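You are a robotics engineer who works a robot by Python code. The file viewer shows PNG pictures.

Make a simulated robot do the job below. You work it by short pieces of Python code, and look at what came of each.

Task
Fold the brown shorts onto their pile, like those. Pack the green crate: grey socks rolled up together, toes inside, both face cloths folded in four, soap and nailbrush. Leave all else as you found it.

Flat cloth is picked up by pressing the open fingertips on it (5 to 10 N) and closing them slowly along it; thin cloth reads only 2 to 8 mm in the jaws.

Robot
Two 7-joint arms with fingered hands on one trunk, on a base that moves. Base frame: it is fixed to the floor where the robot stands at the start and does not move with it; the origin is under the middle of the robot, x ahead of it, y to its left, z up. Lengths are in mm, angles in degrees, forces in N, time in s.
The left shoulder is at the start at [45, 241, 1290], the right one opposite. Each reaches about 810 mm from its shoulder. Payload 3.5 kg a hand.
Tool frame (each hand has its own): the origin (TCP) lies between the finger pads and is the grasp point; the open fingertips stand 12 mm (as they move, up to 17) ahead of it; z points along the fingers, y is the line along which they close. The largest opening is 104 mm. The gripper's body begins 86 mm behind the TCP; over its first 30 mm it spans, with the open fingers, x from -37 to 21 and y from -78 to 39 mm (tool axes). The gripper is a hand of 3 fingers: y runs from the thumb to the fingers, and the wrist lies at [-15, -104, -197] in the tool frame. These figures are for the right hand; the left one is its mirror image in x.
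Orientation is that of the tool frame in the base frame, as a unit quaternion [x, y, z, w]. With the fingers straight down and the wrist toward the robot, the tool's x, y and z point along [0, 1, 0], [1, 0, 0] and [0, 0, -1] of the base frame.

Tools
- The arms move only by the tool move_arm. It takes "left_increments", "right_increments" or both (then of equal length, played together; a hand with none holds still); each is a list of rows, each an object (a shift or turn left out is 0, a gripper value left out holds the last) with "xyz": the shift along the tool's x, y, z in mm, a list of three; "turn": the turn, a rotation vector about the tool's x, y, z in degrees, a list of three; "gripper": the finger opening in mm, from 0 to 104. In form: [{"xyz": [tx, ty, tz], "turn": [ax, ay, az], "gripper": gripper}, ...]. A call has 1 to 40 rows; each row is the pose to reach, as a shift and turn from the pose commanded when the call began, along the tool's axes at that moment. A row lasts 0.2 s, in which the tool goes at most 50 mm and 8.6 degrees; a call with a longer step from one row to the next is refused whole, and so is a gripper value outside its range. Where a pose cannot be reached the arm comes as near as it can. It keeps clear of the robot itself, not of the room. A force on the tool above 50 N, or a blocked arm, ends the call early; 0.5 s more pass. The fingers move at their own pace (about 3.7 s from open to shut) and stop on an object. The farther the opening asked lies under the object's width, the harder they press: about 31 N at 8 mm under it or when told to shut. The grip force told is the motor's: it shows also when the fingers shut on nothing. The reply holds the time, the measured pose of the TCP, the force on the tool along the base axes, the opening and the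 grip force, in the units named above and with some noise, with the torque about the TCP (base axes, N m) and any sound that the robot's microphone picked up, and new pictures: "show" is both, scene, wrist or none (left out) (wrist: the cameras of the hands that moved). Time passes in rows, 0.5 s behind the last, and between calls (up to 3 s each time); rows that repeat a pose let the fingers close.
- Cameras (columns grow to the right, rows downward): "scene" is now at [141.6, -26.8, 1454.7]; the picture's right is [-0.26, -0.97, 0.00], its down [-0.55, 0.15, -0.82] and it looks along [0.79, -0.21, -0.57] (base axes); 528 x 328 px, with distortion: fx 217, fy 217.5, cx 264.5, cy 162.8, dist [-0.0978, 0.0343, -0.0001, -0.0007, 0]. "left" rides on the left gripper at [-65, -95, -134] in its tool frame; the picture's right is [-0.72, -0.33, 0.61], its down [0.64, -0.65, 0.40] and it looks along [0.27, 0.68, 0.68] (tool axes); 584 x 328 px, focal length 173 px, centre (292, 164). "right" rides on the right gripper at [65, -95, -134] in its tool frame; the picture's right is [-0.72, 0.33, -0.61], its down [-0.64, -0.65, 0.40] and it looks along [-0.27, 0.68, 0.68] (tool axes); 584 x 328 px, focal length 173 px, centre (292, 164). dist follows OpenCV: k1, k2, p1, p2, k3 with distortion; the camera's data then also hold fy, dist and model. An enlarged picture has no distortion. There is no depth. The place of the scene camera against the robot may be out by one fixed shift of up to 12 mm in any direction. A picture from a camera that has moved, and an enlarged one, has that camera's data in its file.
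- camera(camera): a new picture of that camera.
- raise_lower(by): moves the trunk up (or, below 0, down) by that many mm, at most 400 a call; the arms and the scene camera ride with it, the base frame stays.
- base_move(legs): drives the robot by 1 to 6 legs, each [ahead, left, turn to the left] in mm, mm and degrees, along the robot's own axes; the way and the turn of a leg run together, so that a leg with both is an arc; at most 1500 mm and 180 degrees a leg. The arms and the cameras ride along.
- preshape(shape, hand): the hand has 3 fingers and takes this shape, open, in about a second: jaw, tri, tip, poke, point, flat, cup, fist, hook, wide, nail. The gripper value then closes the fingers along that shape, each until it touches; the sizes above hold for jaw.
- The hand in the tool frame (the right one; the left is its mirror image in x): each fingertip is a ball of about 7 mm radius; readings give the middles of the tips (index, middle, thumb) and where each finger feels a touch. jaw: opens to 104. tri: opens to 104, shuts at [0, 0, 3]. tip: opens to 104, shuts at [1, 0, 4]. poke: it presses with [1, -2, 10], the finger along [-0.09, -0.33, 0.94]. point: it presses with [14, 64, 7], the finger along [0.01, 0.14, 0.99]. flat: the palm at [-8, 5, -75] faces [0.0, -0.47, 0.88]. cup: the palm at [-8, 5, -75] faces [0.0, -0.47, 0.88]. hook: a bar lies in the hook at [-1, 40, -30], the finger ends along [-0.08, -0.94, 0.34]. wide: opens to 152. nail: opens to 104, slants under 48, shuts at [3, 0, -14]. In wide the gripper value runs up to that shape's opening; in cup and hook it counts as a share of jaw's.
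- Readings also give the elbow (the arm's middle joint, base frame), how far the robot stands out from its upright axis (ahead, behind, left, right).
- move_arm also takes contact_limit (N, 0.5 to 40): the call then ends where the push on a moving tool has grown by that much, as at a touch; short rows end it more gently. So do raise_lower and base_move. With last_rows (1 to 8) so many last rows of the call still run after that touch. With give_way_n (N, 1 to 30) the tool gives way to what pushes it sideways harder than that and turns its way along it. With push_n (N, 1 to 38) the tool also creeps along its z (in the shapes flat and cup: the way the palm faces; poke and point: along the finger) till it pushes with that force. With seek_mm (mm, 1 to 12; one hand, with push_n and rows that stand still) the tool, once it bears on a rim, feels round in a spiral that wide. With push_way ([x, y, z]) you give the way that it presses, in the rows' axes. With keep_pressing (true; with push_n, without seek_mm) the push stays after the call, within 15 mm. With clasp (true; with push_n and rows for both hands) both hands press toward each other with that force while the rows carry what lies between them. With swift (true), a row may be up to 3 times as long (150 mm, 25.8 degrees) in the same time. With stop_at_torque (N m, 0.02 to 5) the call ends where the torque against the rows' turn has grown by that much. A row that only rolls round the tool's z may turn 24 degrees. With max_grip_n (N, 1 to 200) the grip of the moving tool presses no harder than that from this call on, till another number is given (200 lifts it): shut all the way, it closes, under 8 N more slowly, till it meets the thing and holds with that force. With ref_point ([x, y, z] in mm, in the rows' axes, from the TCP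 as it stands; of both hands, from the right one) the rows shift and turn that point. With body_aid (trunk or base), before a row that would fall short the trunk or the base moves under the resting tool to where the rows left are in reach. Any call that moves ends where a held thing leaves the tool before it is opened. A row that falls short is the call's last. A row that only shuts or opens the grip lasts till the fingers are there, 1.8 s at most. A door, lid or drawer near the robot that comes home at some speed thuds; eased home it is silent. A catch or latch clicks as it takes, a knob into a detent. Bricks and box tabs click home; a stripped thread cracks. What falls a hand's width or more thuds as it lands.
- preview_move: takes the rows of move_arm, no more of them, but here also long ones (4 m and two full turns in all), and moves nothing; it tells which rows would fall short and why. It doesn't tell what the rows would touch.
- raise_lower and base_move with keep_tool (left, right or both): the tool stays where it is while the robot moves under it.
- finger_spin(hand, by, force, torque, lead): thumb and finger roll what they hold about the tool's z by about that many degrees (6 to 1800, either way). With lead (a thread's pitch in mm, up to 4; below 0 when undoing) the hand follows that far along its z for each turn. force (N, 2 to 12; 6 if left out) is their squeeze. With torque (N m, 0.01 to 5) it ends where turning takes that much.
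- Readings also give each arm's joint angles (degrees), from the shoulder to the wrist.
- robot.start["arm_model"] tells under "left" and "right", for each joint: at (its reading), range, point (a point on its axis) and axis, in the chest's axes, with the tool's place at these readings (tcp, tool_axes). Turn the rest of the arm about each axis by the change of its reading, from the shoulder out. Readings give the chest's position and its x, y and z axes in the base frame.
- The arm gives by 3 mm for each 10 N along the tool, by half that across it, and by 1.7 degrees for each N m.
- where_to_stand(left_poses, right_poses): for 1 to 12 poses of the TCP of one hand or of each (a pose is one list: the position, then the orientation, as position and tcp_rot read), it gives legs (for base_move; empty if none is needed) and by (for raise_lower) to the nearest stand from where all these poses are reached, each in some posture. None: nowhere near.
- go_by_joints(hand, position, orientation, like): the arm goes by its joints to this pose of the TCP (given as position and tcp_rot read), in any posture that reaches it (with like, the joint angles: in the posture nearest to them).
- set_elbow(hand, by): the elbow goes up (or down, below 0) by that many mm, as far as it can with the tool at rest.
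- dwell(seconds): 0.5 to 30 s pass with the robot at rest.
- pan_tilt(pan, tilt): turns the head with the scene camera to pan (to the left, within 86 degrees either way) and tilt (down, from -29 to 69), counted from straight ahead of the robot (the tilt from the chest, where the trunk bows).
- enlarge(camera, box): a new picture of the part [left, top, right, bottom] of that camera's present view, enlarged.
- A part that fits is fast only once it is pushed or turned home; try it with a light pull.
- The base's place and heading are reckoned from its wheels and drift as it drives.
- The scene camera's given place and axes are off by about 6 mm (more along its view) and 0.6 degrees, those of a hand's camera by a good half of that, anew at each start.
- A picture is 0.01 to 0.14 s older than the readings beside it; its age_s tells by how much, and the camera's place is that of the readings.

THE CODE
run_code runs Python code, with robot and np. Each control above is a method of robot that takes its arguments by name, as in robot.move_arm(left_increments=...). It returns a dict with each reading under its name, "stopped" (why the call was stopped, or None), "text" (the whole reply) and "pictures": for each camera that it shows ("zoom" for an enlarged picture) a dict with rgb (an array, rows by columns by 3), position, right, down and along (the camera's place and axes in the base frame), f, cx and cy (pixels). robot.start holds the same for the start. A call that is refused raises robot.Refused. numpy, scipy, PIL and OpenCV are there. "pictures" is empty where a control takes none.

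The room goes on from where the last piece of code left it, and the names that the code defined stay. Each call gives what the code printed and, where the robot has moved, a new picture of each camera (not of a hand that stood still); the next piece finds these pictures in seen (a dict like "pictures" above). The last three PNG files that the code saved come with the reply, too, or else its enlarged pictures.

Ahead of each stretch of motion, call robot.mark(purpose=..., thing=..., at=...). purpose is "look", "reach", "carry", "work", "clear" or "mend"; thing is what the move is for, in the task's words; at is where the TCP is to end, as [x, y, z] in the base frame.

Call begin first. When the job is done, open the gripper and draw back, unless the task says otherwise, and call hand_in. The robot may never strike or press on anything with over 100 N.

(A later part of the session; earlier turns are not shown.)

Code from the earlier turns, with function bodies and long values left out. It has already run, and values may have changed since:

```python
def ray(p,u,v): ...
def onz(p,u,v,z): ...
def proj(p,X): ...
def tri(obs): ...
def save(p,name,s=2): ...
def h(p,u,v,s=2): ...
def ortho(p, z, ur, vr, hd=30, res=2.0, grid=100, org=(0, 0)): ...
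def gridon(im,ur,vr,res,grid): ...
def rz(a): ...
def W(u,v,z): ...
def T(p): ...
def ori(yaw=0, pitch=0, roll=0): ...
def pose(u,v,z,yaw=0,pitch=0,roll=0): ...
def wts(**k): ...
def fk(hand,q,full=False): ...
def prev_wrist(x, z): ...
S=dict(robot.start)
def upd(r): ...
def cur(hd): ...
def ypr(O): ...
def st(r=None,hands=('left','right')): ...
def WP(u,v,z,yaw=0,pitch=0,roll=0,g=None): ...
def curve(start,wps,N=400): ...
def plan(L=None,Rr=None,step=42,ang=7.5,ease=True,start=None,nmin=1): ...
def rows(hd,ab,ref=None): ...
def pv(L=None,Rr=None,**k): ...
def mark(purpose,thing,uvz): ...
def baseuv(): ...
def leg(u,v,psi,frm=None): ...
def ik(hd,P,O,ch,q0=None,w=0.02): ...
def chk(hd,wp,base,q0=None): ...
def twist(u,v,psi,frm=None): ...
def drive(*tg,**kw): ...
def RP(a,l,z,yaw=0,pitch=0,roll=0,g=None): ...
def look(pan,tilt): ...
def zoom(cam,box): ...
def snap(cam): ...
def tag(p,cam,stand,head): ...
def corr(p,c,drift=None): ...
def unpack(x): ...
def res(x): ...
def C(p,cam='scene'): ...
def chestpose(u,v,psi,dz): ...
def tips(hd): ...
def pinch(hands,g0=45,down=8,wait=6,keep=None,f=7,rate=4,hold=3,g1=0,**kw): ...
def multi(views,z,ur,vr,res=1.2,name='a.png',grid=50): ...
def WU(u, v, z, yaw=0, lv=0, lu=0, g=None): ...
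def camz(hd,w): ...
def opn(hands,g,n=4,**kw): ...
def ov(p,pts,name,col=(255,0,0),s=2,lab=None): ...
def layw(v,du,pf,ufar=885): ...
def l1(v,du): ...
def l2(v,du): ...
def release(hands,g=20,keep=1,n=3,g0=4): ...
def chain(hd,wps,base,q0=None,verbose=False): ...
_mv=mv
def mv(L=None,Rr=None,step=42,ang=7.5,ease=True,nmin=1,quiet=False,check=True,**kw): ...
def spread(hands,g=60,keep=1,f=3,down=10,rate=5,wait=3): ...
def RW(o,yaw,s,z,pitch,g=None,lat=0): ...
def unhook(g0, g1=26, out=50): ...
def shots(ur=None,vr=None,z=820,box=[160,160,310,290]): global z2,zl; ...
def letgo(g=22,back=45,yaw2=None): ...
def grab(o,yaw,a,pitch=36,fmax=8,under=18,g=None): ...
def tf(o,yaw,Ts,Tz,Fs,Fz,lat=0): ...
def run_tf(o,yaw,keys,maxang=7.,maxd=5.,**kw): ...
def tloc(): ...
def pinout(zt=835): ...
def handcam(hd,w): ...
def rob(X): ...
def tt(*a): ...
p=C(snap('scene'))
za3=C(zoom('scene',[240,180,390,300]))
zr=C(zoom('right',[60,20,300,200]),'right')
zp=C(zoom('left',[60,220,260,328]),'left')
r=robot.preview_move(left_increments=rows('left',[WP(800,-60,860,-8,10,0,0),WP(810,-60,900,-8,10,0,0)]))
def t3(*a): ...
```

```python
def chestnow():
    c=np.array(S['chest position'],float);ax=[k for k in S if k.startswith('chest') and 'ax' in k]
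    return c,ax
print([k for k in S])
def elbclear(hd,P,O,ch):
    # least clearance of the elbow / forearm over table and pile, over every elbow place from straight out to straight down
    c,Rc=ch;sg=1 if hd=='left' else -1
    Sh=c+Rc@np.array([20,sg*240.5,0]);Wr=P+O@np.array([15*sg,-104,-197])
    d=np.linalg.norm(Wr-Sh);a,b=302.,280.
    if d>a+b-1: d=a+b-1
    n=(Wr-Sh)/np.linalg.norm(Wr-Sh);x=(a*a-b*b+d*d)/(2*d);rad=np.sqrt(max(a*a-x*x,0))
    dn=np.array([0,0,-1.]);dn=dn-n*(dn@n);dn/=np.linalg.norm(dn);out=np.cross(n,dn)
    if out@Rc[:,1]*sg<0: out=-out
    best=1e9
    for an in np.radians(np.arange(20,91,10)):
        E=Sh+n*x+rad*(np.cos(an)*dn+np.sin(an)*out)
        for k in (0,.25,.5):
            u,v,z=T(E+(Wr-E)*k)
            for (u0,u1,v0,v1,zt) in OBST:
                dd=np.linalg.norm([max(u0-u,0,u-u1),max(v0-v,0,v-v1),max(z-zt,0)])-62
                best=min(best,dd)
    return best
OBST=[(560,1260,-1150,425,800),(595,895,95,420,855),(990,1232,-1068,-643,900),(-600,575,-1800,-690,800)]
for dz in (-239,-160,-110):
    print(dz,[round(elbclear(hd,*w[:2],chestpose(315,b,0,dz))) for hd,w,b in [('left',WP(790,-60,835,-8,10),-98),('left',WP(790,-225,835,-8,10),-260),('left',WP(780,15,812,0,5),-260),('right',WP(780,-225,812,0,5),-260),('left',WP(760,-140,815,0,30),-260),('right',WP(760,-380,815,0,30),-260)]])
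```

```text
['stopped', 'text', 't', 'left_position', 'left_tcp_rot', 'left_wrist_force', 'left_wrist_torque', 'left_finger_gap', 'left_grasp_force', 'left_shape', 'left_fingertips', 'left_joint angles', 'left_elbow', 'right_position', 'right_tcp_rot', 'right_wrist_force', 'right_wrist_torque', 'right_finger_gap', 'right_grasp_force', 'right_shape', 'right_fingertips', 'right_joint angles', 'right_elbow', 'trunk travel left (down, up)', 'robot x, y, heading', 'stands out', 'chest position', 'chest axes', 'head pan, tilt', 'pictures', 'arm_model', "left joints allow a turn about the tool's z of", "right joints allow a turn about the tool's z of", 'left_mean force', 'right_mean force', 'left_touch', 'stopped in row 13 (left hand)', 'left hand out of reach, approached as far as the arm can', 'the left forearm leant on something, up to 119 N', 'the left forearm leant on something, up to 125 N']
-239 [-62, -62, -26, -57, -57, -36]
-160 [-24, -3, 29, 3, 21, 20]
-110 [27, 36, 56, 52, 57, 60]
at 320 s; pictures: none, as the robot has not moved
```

```python
print(S['chest axes'])
def chnow():
    return np.array(S['chest position'],float),np.array(S['chest axes'],float).T
def mv(L=None,Rr=None,step=42,ang=7.5,ease=True,nmin=1,quiet=False,check=True,emin=0,**kw):
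    if check:
        pl=plan(L,Rr,step,ang,ease,nmin=nmin)
        t=robot.preview_move(**{h_+'_increments':rows(h_,a[:40]) for h_,a in pl.items()})['text']
        if 'fall short' in t:
            raise RuntimeError('NOT RUN: '+'\n'.join(l for l in t.split('\n') if 'fingertips at' not in l))
        for h_,a in pl.items():
            e=min(elbclear(h_,p,O,chnow()) for p,O,g in a)
            if e<emin: raise RuntimeError(f'NOT RUN: {h_} elbow could come within {e:.0f} mm')
    r=_mv(L,Rr,step,ang,ease,nmin,quiet,**kw)
    if quiet and ('leant' in r['text'] or r['stopped']): st(r)
    return r
mark('carry','teal face cloth',(790,-228,829))
r=upd(robot.raise_lower(by=130,keep_tool='both'));st(r)
assert 'leant' not in r['text']
r=drive((315,-265,0))
p=C(look(0,45));save(p,'a.png')
```

```text
[[0.8317, 0.4782, -0.2821], [-0.4984, 0.8669, 0.0], [0.2446, 0.1406, 0.9594]]
L uvz [791.1 -62.8 827.2] ypr [-8. 10.  0.] F [-0.5  0.1 -0.1] gap 3.4 grip 19.8 q [83, 23, -109, 114, 18, -78, 101] elb [ 663.  235. 1094.]
R uvz [ 840.8 -260.4  949. ] ypr [18.  8. -0.] F [-0.6 -0.1  0. ] gap 41.3 grip 0.0 q [57, 44, -49, 121, 38, -77, 41] elb [ 573. -534. 1039.]
base uv [315.3 -98. ] psi -0.2 chest [ 368.6  -99.6 1182.7] t 323.2
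L uvz [ 792.  -232.3  827.9] ypr [-8. 10.  0.] F [-0.3  0.1  0.4] gap 3.4 grip 19.9 q [83, 23, -109, 114, 18, -78, 101] elb [ 663.   66. 1094.]
R uvz [ 842.9 -429.9  949.6] ypr [18.  8.  0.] F [-1.1 -0.3 -0.4] gap 41.3 grip 0.0 q [57, 44, -49, 121, 38, -77, 41] elb [ 576. -703. 1039.]
base uv [ 319.8 -269.9] psi 0.2 chest [ 369.4 -271.8 1182.8] t 324.5
at 326 s; pictures: scene, right, left, a.png
```

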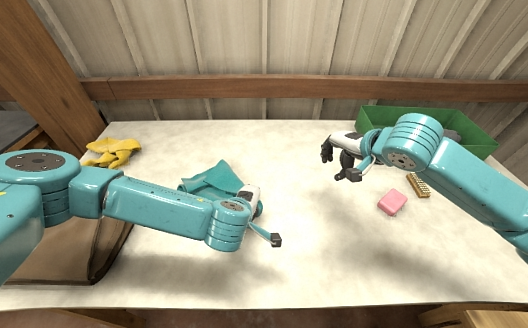

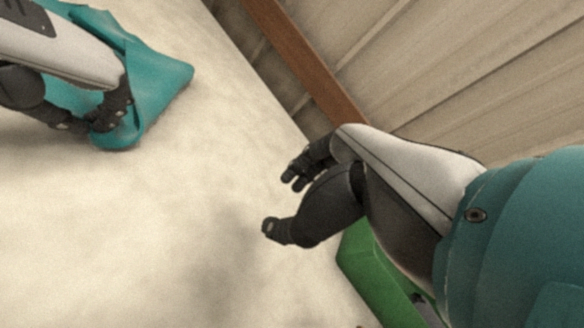

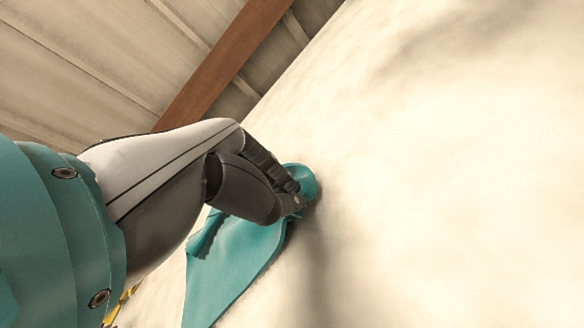

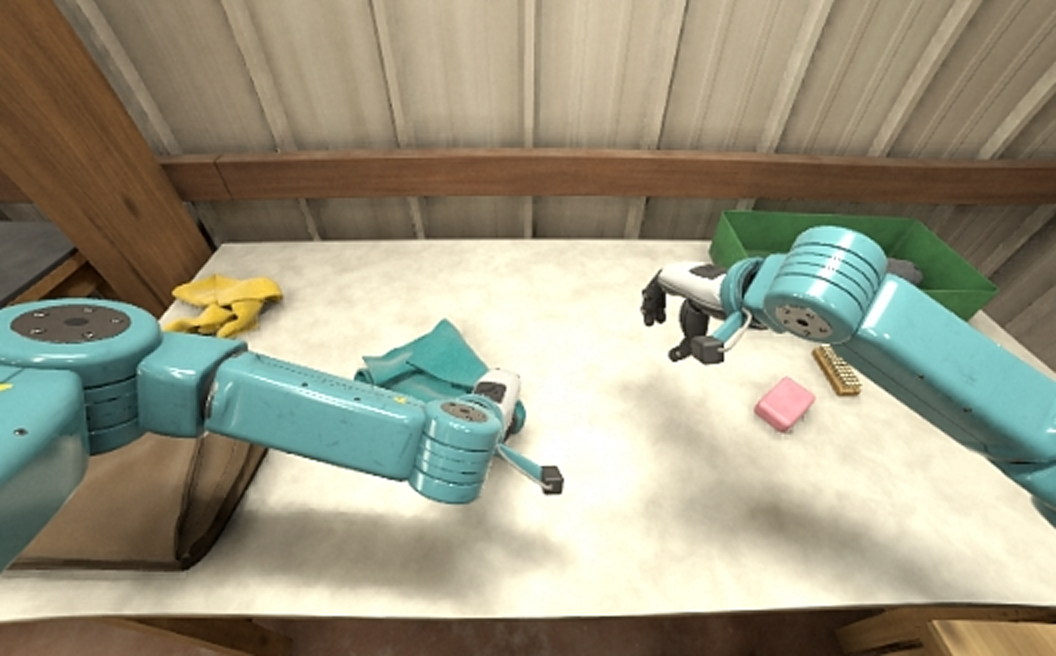

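```python
za3=C(zoom('scene',[150,140,290,230]));save(za3,'c.png')
zr=C(zoom('right',[0,0,240,170]),'right');save(zr,'b.png')
zl=C(zoom('left',[160,140,400,328]),'left')
multi([za3,zr,zl],808,(720,1060),(-300,80),res=.8)
```

```text
at 326 s; pictures: c.png, b.png, a.png
```

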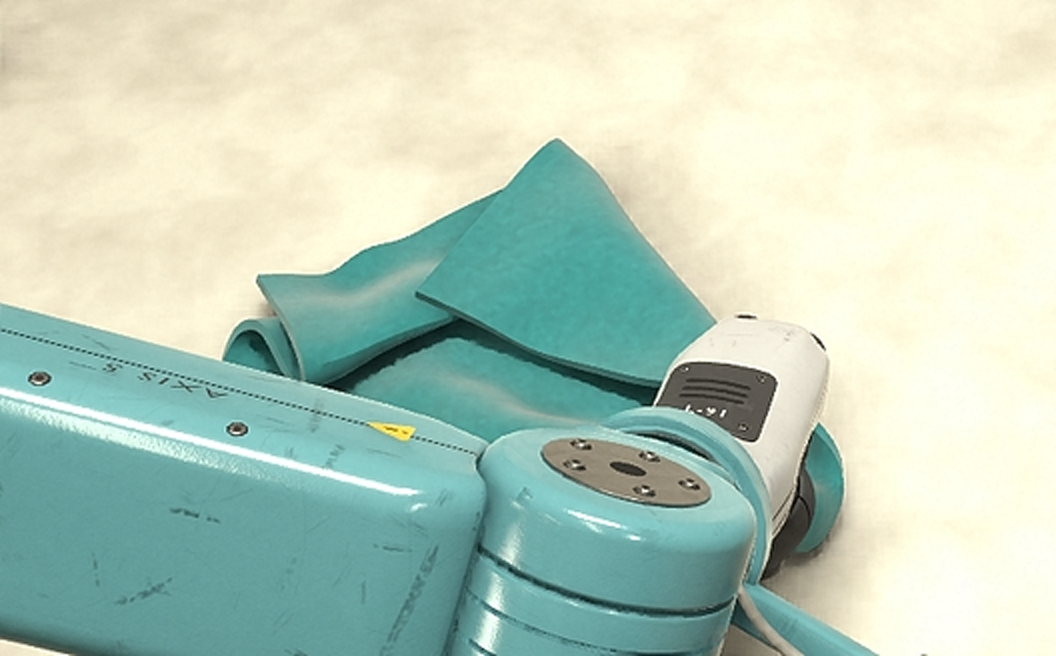

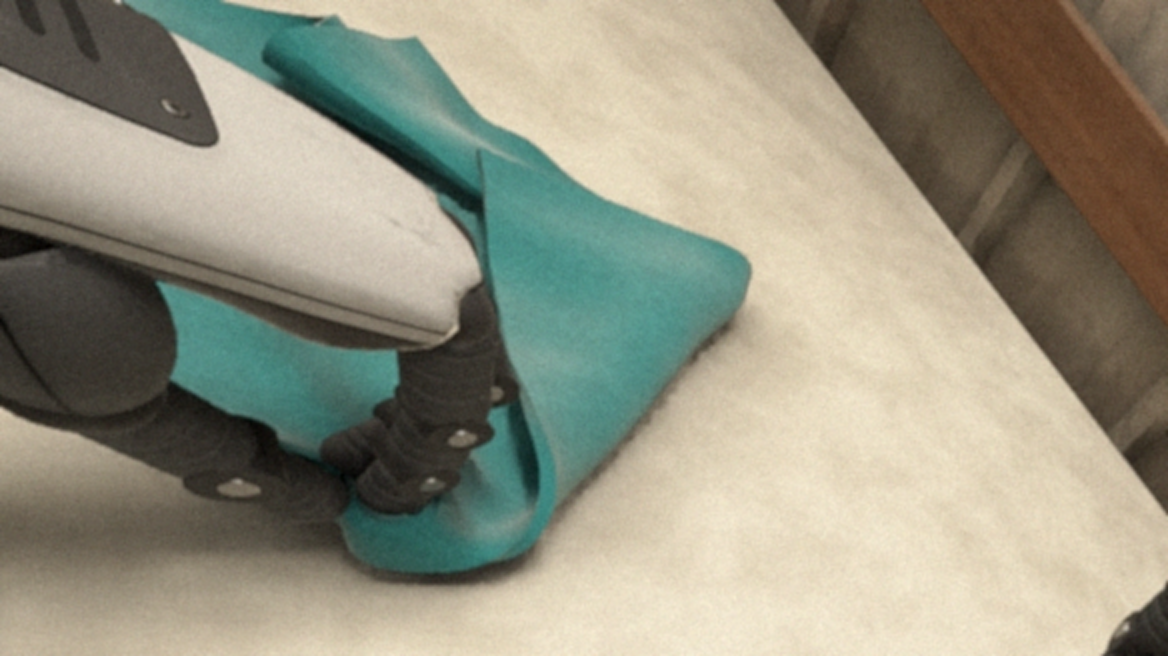

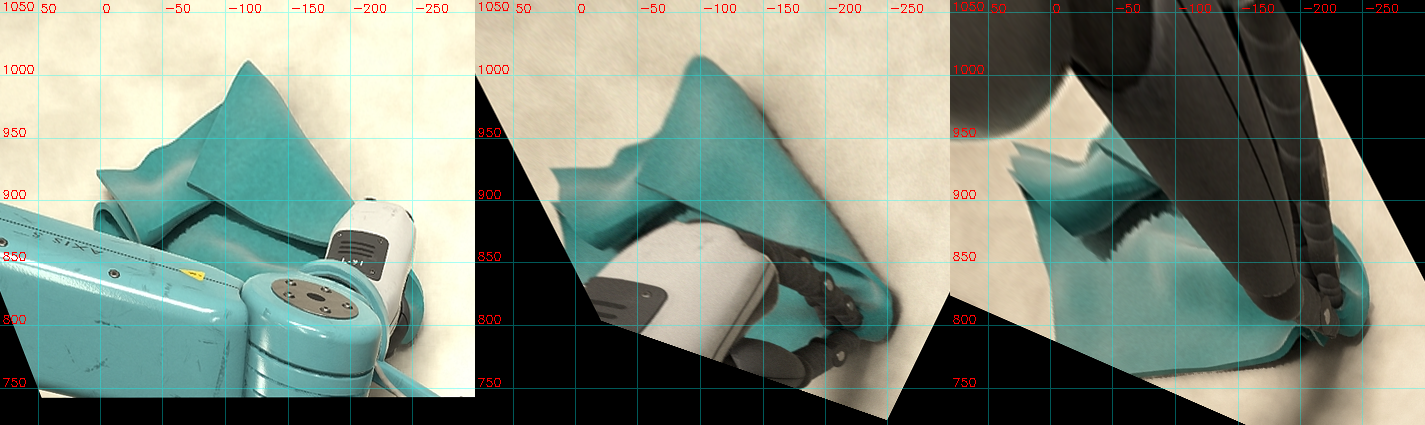

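```python
mark('clear','teal face cloth',(785,-232,860))
ab=[WP(792,-232,821,-8,10,0,0),WP(792,-232,816,-8,10,0,0)]+[WP(792-g/2*.9,-232+g*.06,816+g*.05,-8,10,0,g) for g in (12,18,24,30,34,34)]
r=upd(robot.move_arm(left_increments=rows('left',ab)));st(r,('left',))
mark('reach','teal face cloth',(770,-20,812))
mv(L=[WP(773,-226,865,-8,8,0,34),WP(768,-120,885,-5,6,0,34),WP(766,-22,868,0,5,0,34)],
   Rr=[WP(835,-425,945,18,8,0,34),WP(815,-360,920,15,7,0,34),WP(790,-255,880,12,5,0,34)])
za3=C(zoom('scene',[150,140,290,250]));save(za3,'c.png')
zr=C(zoom('right',[100,90,360,300]),'right');save(zr,'b.png')
zl=C(zoom('left',[220,90,480,300]),'left')
multi([za3,zr,zl],805,(720,900),(-290,30),res=.68,grid=20)
```

```text
L uvz [ 777.2 -227.8  820.6] ypr [-8. 10.  0.] F [-0.1  0.3 -0.3] gap 33.8 grip 0.0 q [81, 24, -110, 116, 15, -80, 102] elb [ 659.   71. 1086.]
base uv [ 319.8 -269.6] psi 0.2 chest [ 369.4 -269.4 1182.8] t 328.6
  > left joints allow a turn about the tool's z of: [80.0, -90.0]
L uvz [765.2 -22.2 867.9] ypr [ 0.  5. -0.] F [-0.8 -0.1 -0.6] gap 34.1 grip 0.0 q [90, 65, -110, 133, 23, -65, 89] elb [ 536.  234. 1148.]
R uvz [ 790.2 -254.7  879.9] ypr [12.  5.  0.] F [-1.3 -0.6  0.5] gap 34.3 grip 0.2 q [53, 13, -66, 112, 12, -94, 60] elb [ 610. -552.  976.]
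base uv [ 319.8 -269.6] psi 0.2 chest [ 369.4 -269.4 1182.8] t 330.7
  > left joints allow a turn about the tool's z of: [40.0, -100.0]
  > right joints allow a turn about the tool's z of: [40.0, -220.0]
at 331 s; pictures: scene, right, left, c.png, b.png, a.png
```

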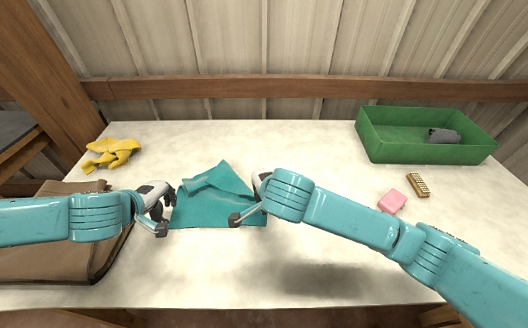

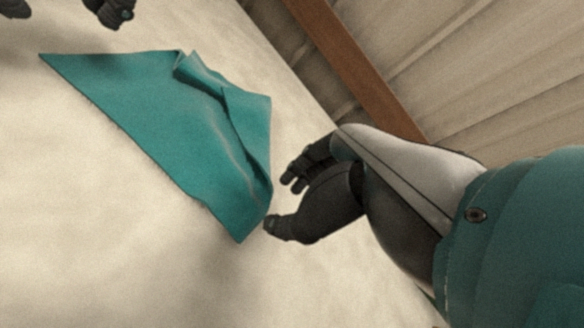

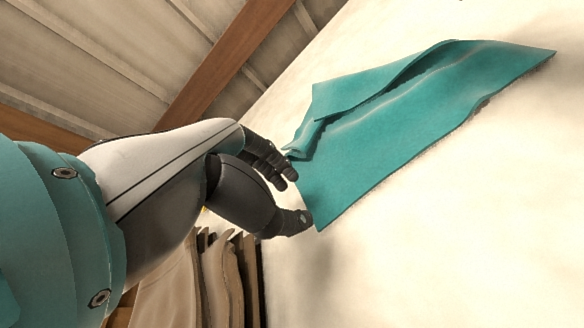

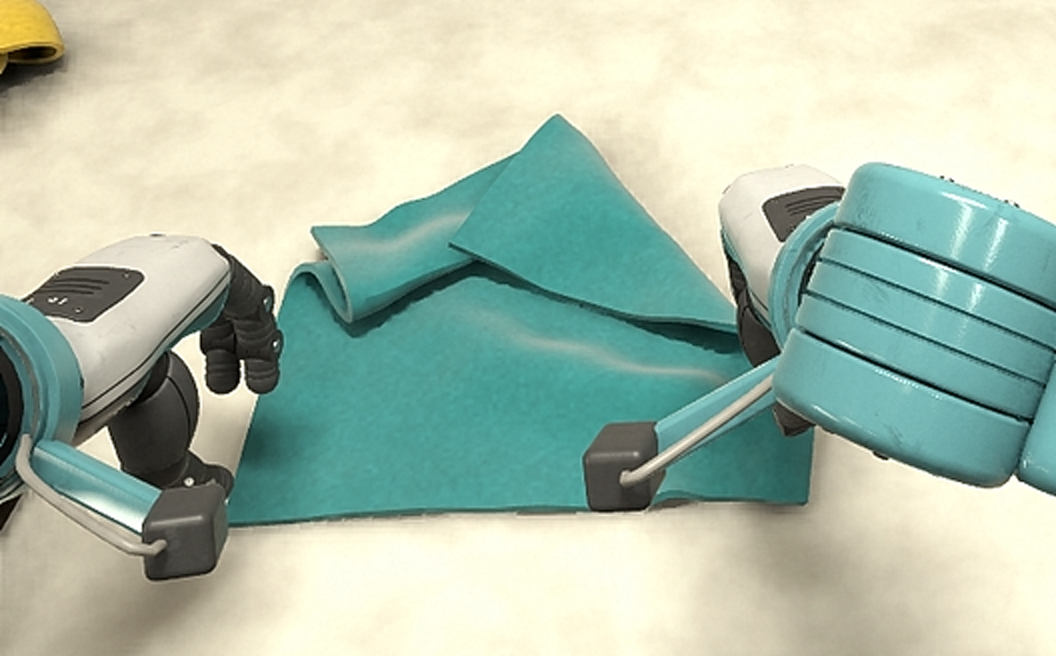

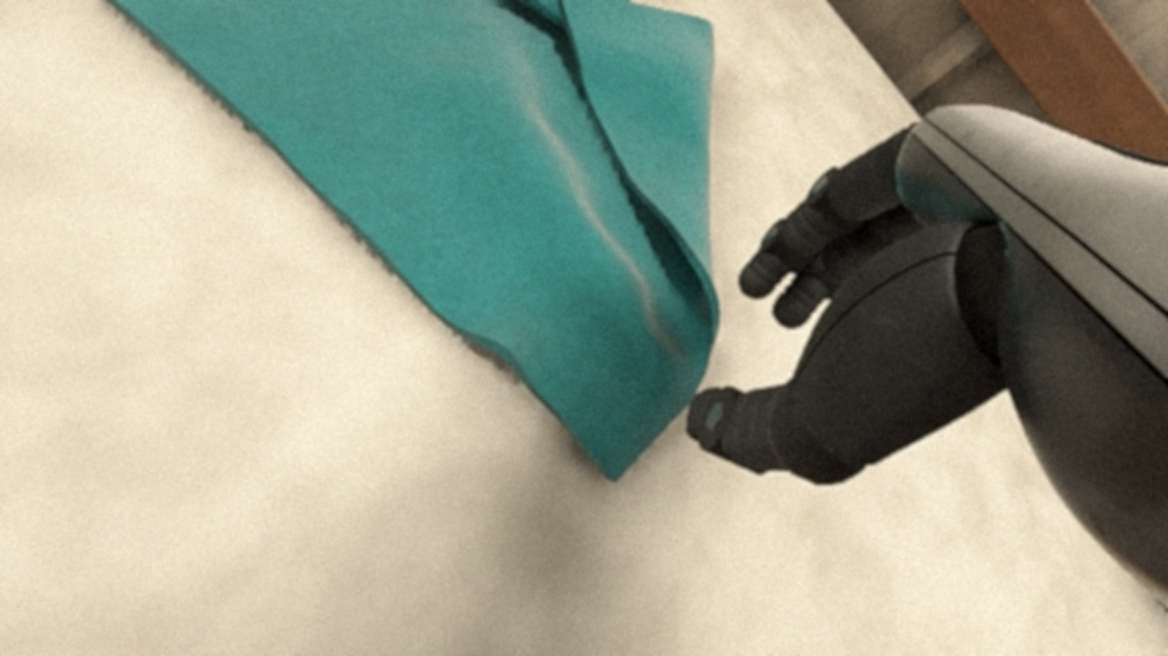

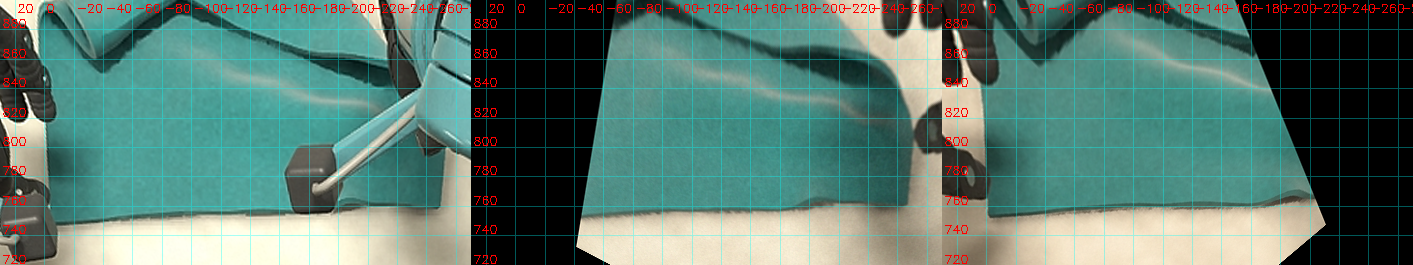

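```python
pl_=C(seen['left'],'left');pr_=C(seen['right'],'right')
A=T(onz(*h(zr,615,480),803));D=T(onz(pl_,319,231,803))
print(A,T(onz(*h(za3,806,503),803)),T(onz(pl_,555,52,803)),D,T(onz(pr_,39,55,803)))
mark('reach','teal face cloth',(A[0]+14,A[1]+16,812))
mv(L=[WP(D[0]+13,D[1]-15,822,2,5,0,34)],Rr=[WP(A[0]+13,A[1]+16,822,4,5,0,34)],step=30)
r=pinch(['left','right'],g0=34,down=9,wait=4,keep={'left':0.9,'right':0.9},f=6,max_grip_n=20)
zl=C(zoom('left',[230,130,410,280]),'left');save(zl,'b.png')
zr=C(zoom('right',[174,130,354,280]),'right');save(zr,'c.png')
```

```text
[ 762.6 -266.6  803. ] [ 760.3 -268.5  803. ] [ 766.4 -267.6  803. ] [754.5  -2.5 803. ] [750.5  -1.8 803. ]
L uvz [767.7 -17.1 821.9] ypr [2. 5. 0.] F [-0.3 -1.   0.5] gap 34.1 grip 0.1 q [85, 62, -113, 127, 15, -63, 95] elb [ 547.  225. 1130.]
R uvz [ 775.2 -251.1  822.3] ypr [ 4.  5. -0.] F [-1.  -0.3  0.8] gap 34.3 grip 0.0 q [48, 11, -71, 106, 2, -93, 69] elb [ 588. -539.  953.]
base uv [ 319.8 -269.6] psi 0.2 chest [ 369.3 -269.3 1183. ] t 332.0
  > left joints allow a turn about the tool's z of: [50.0, -100.0]
  > right joints allow a turn about the tool's z of: [40.0, -230.0]
L uvz [781.3 -17.  813. ] ypr [2. 5. 0.] F [-2.3 -0.5  6.5] gap 6.8 grip 19.9 q [84, 60, -112, 123, 15, -61, 95] elb [ 553.  220. 1125.]
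R uvz [ 788.7 -249.2  811.9] ypr [4. 5. 0.] F [-1.6 -0.2  5.8] gap 9.6 grip 20.5 q [48, 10, -71, 102, 2, -89, 68] elb [ 588. -537.  953.]
base uv [ 319.8 -269.6] psi 0.2 chest [ 368.4 -269.6 1183.1] t 335.8
  > left joints allow a turn about the tool's z of: [50.0, -100.0]
  > right joints allow a turn about the tool's z of: [50.0, -170.0]
at 336 s; pictures: scene, right, left, b.png, c.png
```

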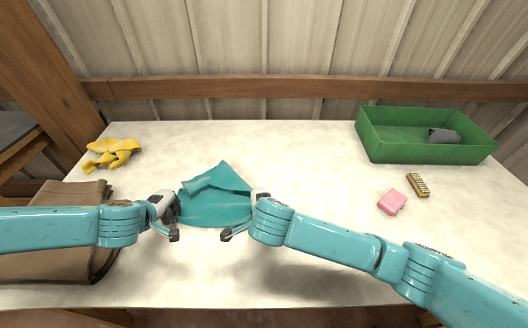

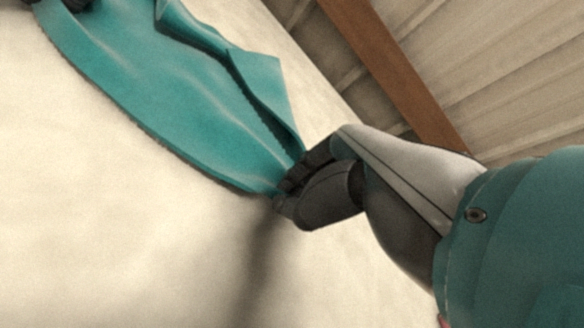

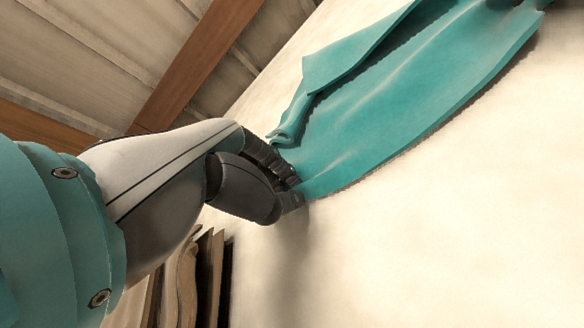

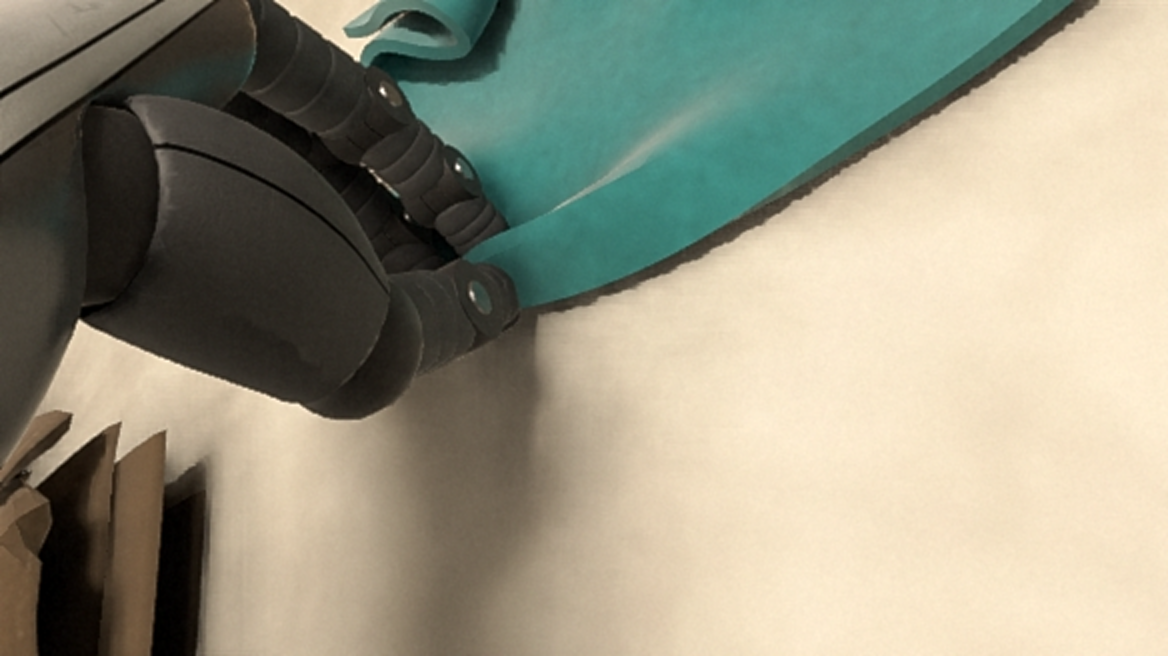

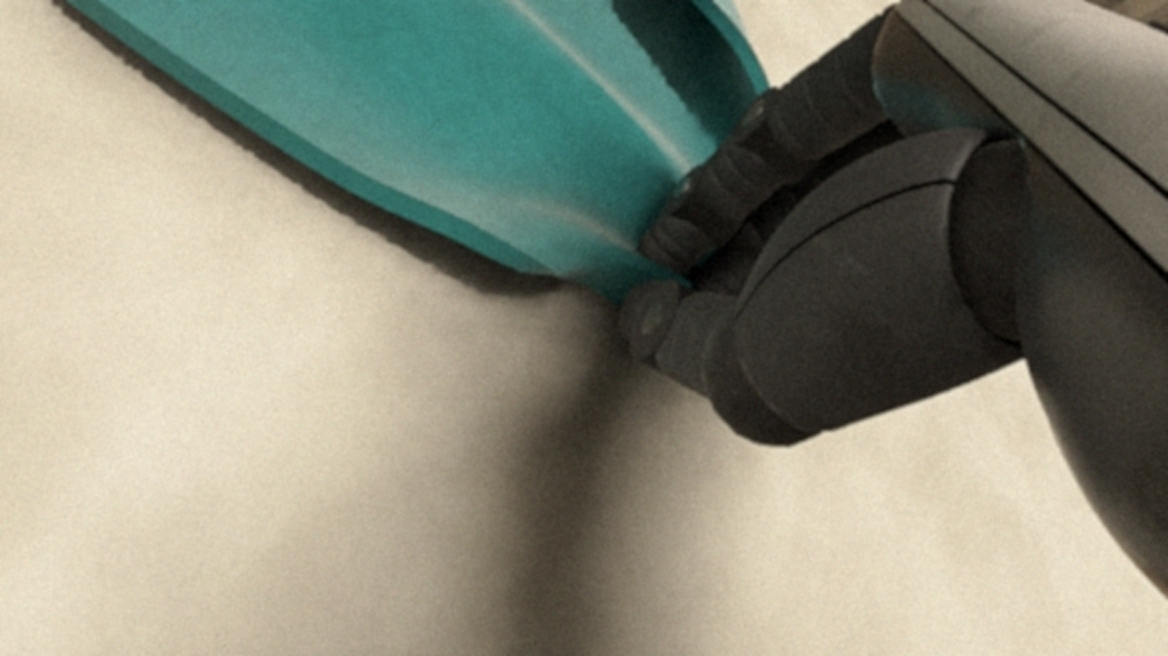

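```python
mark('work','teal face cloth',(790,-356,1085))
def both(u,z,pitch,vc=-240,w=233,g=0,yaw=0,du=0):
    return WP(u+du,vc+w/2,z,-yaw,pitch,0,g),WP(u-du,vc-w/2,z,yaw,pitch,0,g)
def mv2(lst,**kw): return mv(L=[a for a,b in lst],Rr=[b for a,b in lst],**kw)
mv2([both(790,860,8,-140,232),both(810,980,15,-190,232),both(790,1085,22,-240,232)],step=36)
p=C(snap('scene'));za3=C(zoom('scene',[170,70,350,300]));save(za3,'a.png')
```

```text
L uvz [ 791.6 -123.5 1081.1] ypr [ 0. 21.  0.] F [-0.2 -0.2 -0.2] gap 4.7 grip 20.1 q [113, 46, -93, 140, 44, -91, 94] elb [ 610.  170. 1236.]
R uvz [ 791.2 -355.9 1082.1] ypr [-0. 22. -0.] F [-1.8  1.3 -0.2] gap 7.0 grip 19.9 q [82, 27, -63, 136, 28, -115, 76] elb [ 663. -623. 1113.]
base uv [ 319.8 -269.6] psi 0.2 chest [ 369.6 -269.3 1182.8] t 338.3
  > left joints allow a turn about the tool's z of: [250.0, -80.0]
  > right joints allow a turn about the tool's z of: [0.0, -260.0]
at 339 s; pictures: scene, right, left, a.png
```

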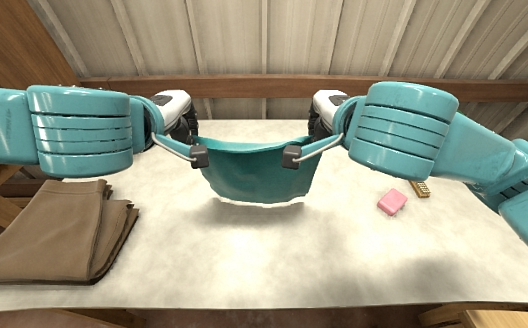

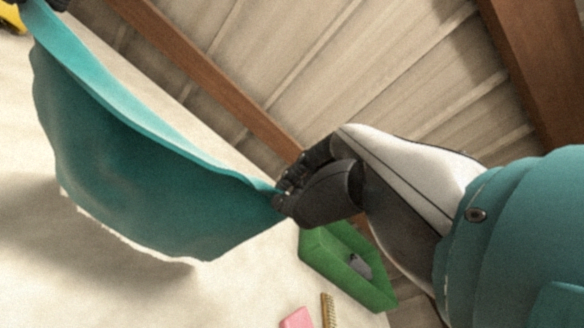

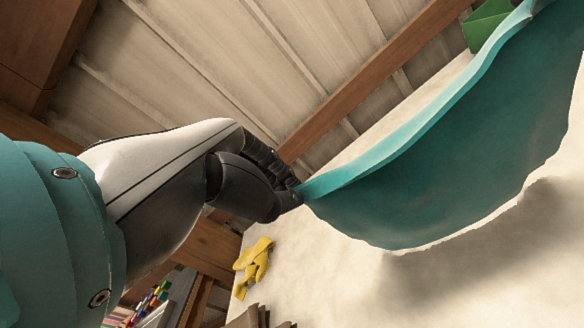

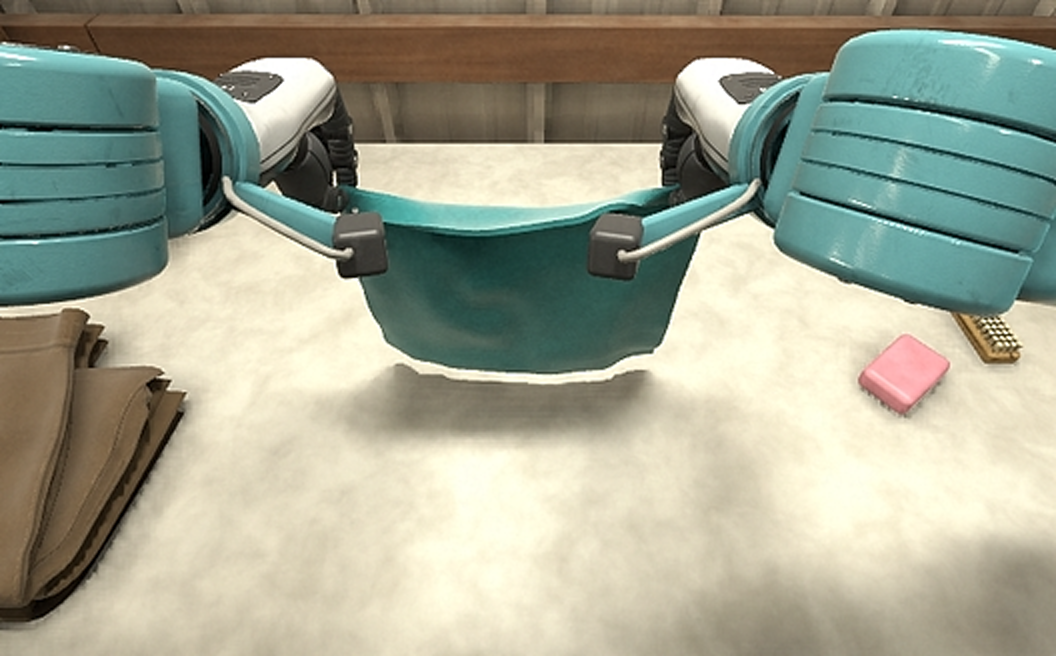

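```python
zl=C(zoom('left',[290,60,584,290]),'left');save(zl,'b.png')
zr=C(zoom('right',[0,60,294,290]),'right');save(zr,'c.png')
za3=C(zoom('scene',[195,150,335,230]));save(za3,'a.png')
```

```text
at 343 s; pictures: b.png, c.png, a.png
```

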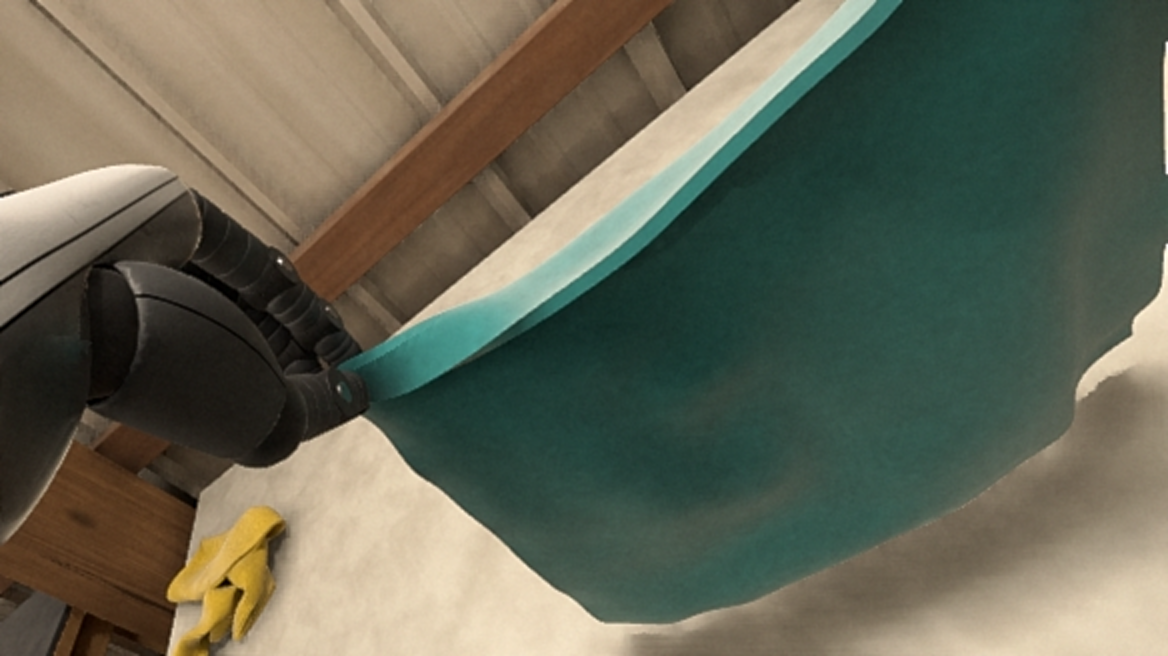

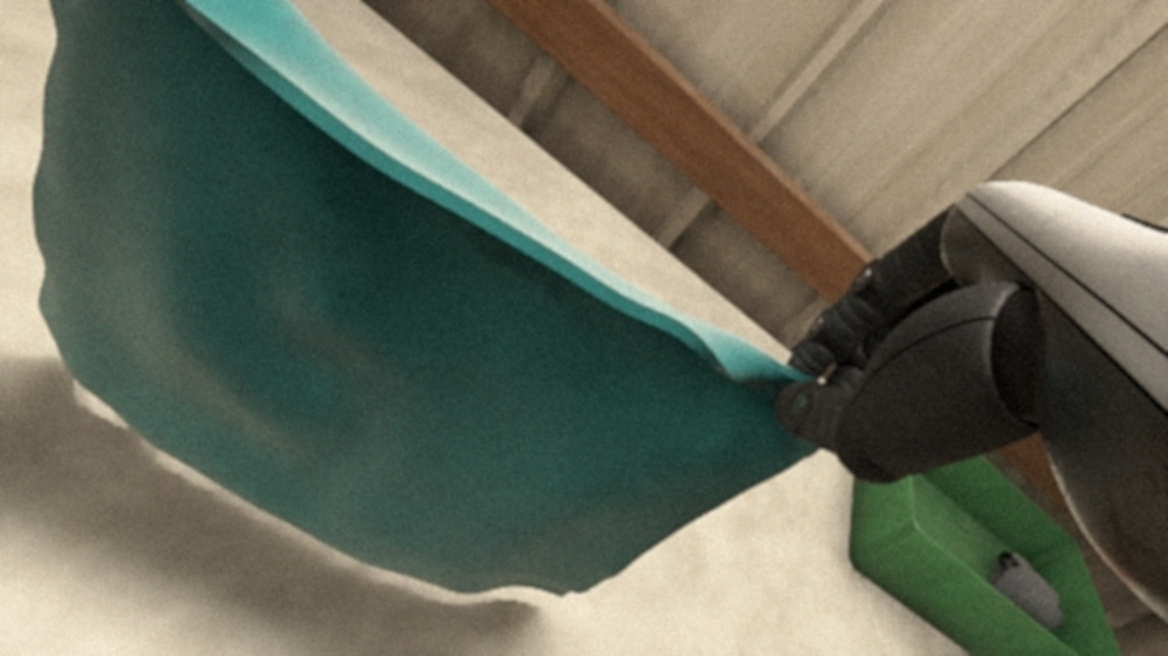

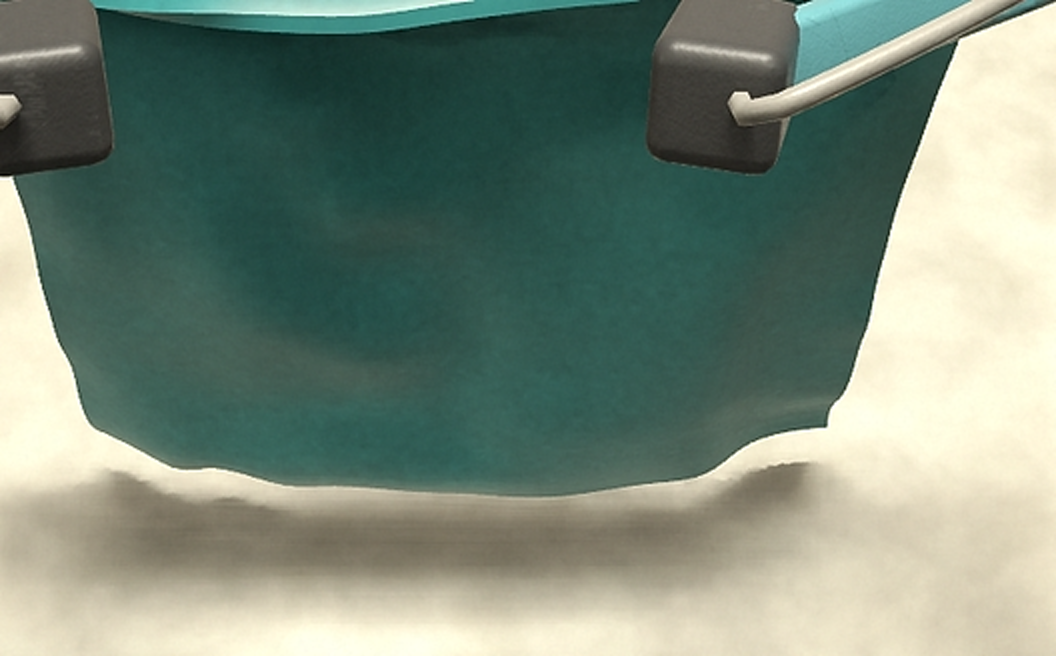

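```python
mark('work','teal face cloth',(790,-357,915))
mv2([both(900,1095,22,-240,234),both(985,1075,20,-240,234),both(950,1040,20,-240,234),both(870,980,18,-240,234),both(785,915,15,-240,234)],step=28)
za3=C(zoom('scene',[180,135,350,240]));save(za3,'b.png')
multi([za3],805,(720,1060),(-420,-60),res=.55,grid=20)
```

```text
L uvz [ 786.3 -123.   915.6] ypr [ 0. 15. -0.] F [-0.2 -0.1 -0.5] gap 4.7 grip 20.1 q [90, 45, -105, 135, 18, -85, 100] elb [ 617.  165. 1137.]
R uvz [ 785.2 -357.2  915.4] ypr [-0. 15.  0.] F [-0.8  0.2  0. ] gap 6.0 grip 20.6 q [65, 33, -79, 130, 11, -99, 82] elb [ 618. -649. 1037.]
base uv [ 319.8 -269.6] psi 0.2 chest [ 369.7 -269.3 1182.4] t 346.9
  > left joints allow a turn about the tool's z of: [70.0, -70.0]
  > right joints allow a turn about the tool's z of: [20.0, -260.0]
at 347 s; pictures: scene, right, left, b.png, a.png
```

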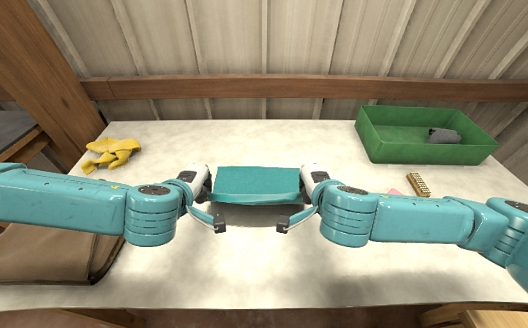

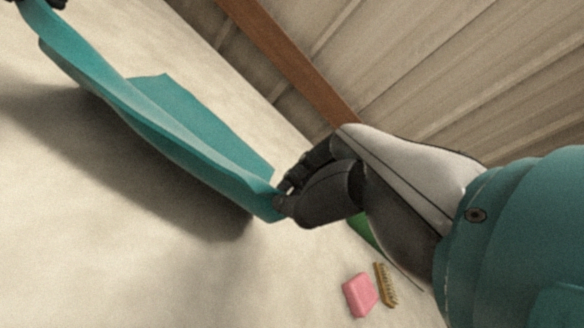

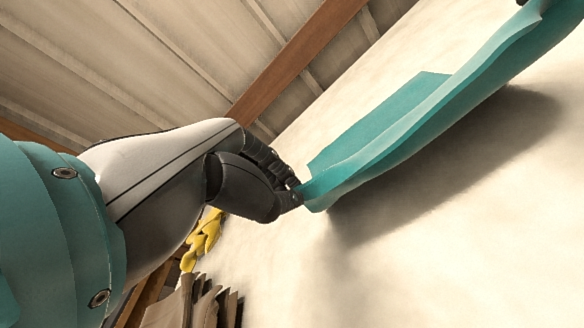

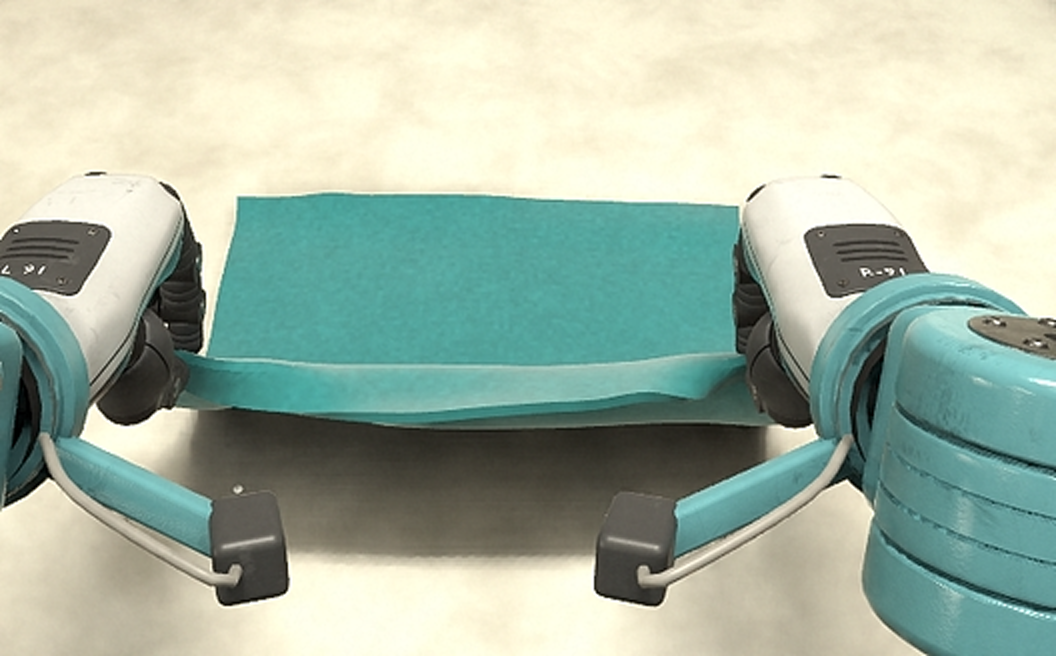

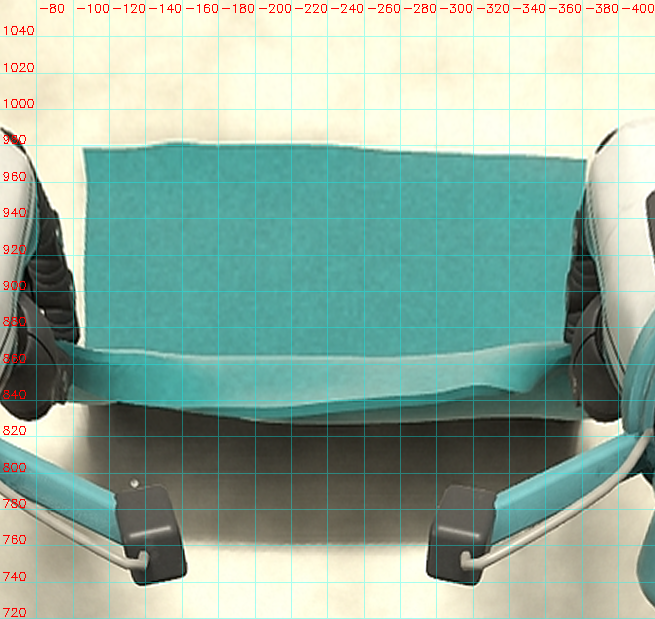

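```python
mark('work','teal face cloth',(940,-360,838))
mv2([both(830,925,12,-241,234),both(890,900,8,-242,234,du=2),both(935,840,3,-243,234,du=3)],step=24)
za3=C(zoom('scene',[180,135,350,240]));save(za3,'b.png')
zl=C(zoom('left',[250,40,500,260]),'left');save(zl,'c.png')
zr=C(zoom('right',[84,40,334,260]),'right');save(zr,'a.png')
```

```text
L uvz [ 937.8 -126.   839.9] ypr [0. 3. 0.] F [-0.3 -0.2  0.2] gap 4.7 grip 19.6 q [89, 29, -104, 85, 41, -55, 78] elb [ 659.   95. 1126.]
R uvz [ 931.7 -359.8  839.6] ypr [-0.  3.  0.] F [-0.3 -0.3  0.6] gap 5.7 grip 20.0 q [68, 22, -74, 83, 27, -70, 64] elb [ 646. -596. 1042.]
base uv [ 319.8 -269.6] psi 0.2 chest [ 369.4 -269.4 1182.7] t 349.5
  > left joints allow a turn about the tool's z of: [30.0, -90.0]
  > right joints allow a turn about the tool's z of: [80.0, -90.0]
at 350 s; pictures: scene, right, left, b.png, c.png, a.png
```

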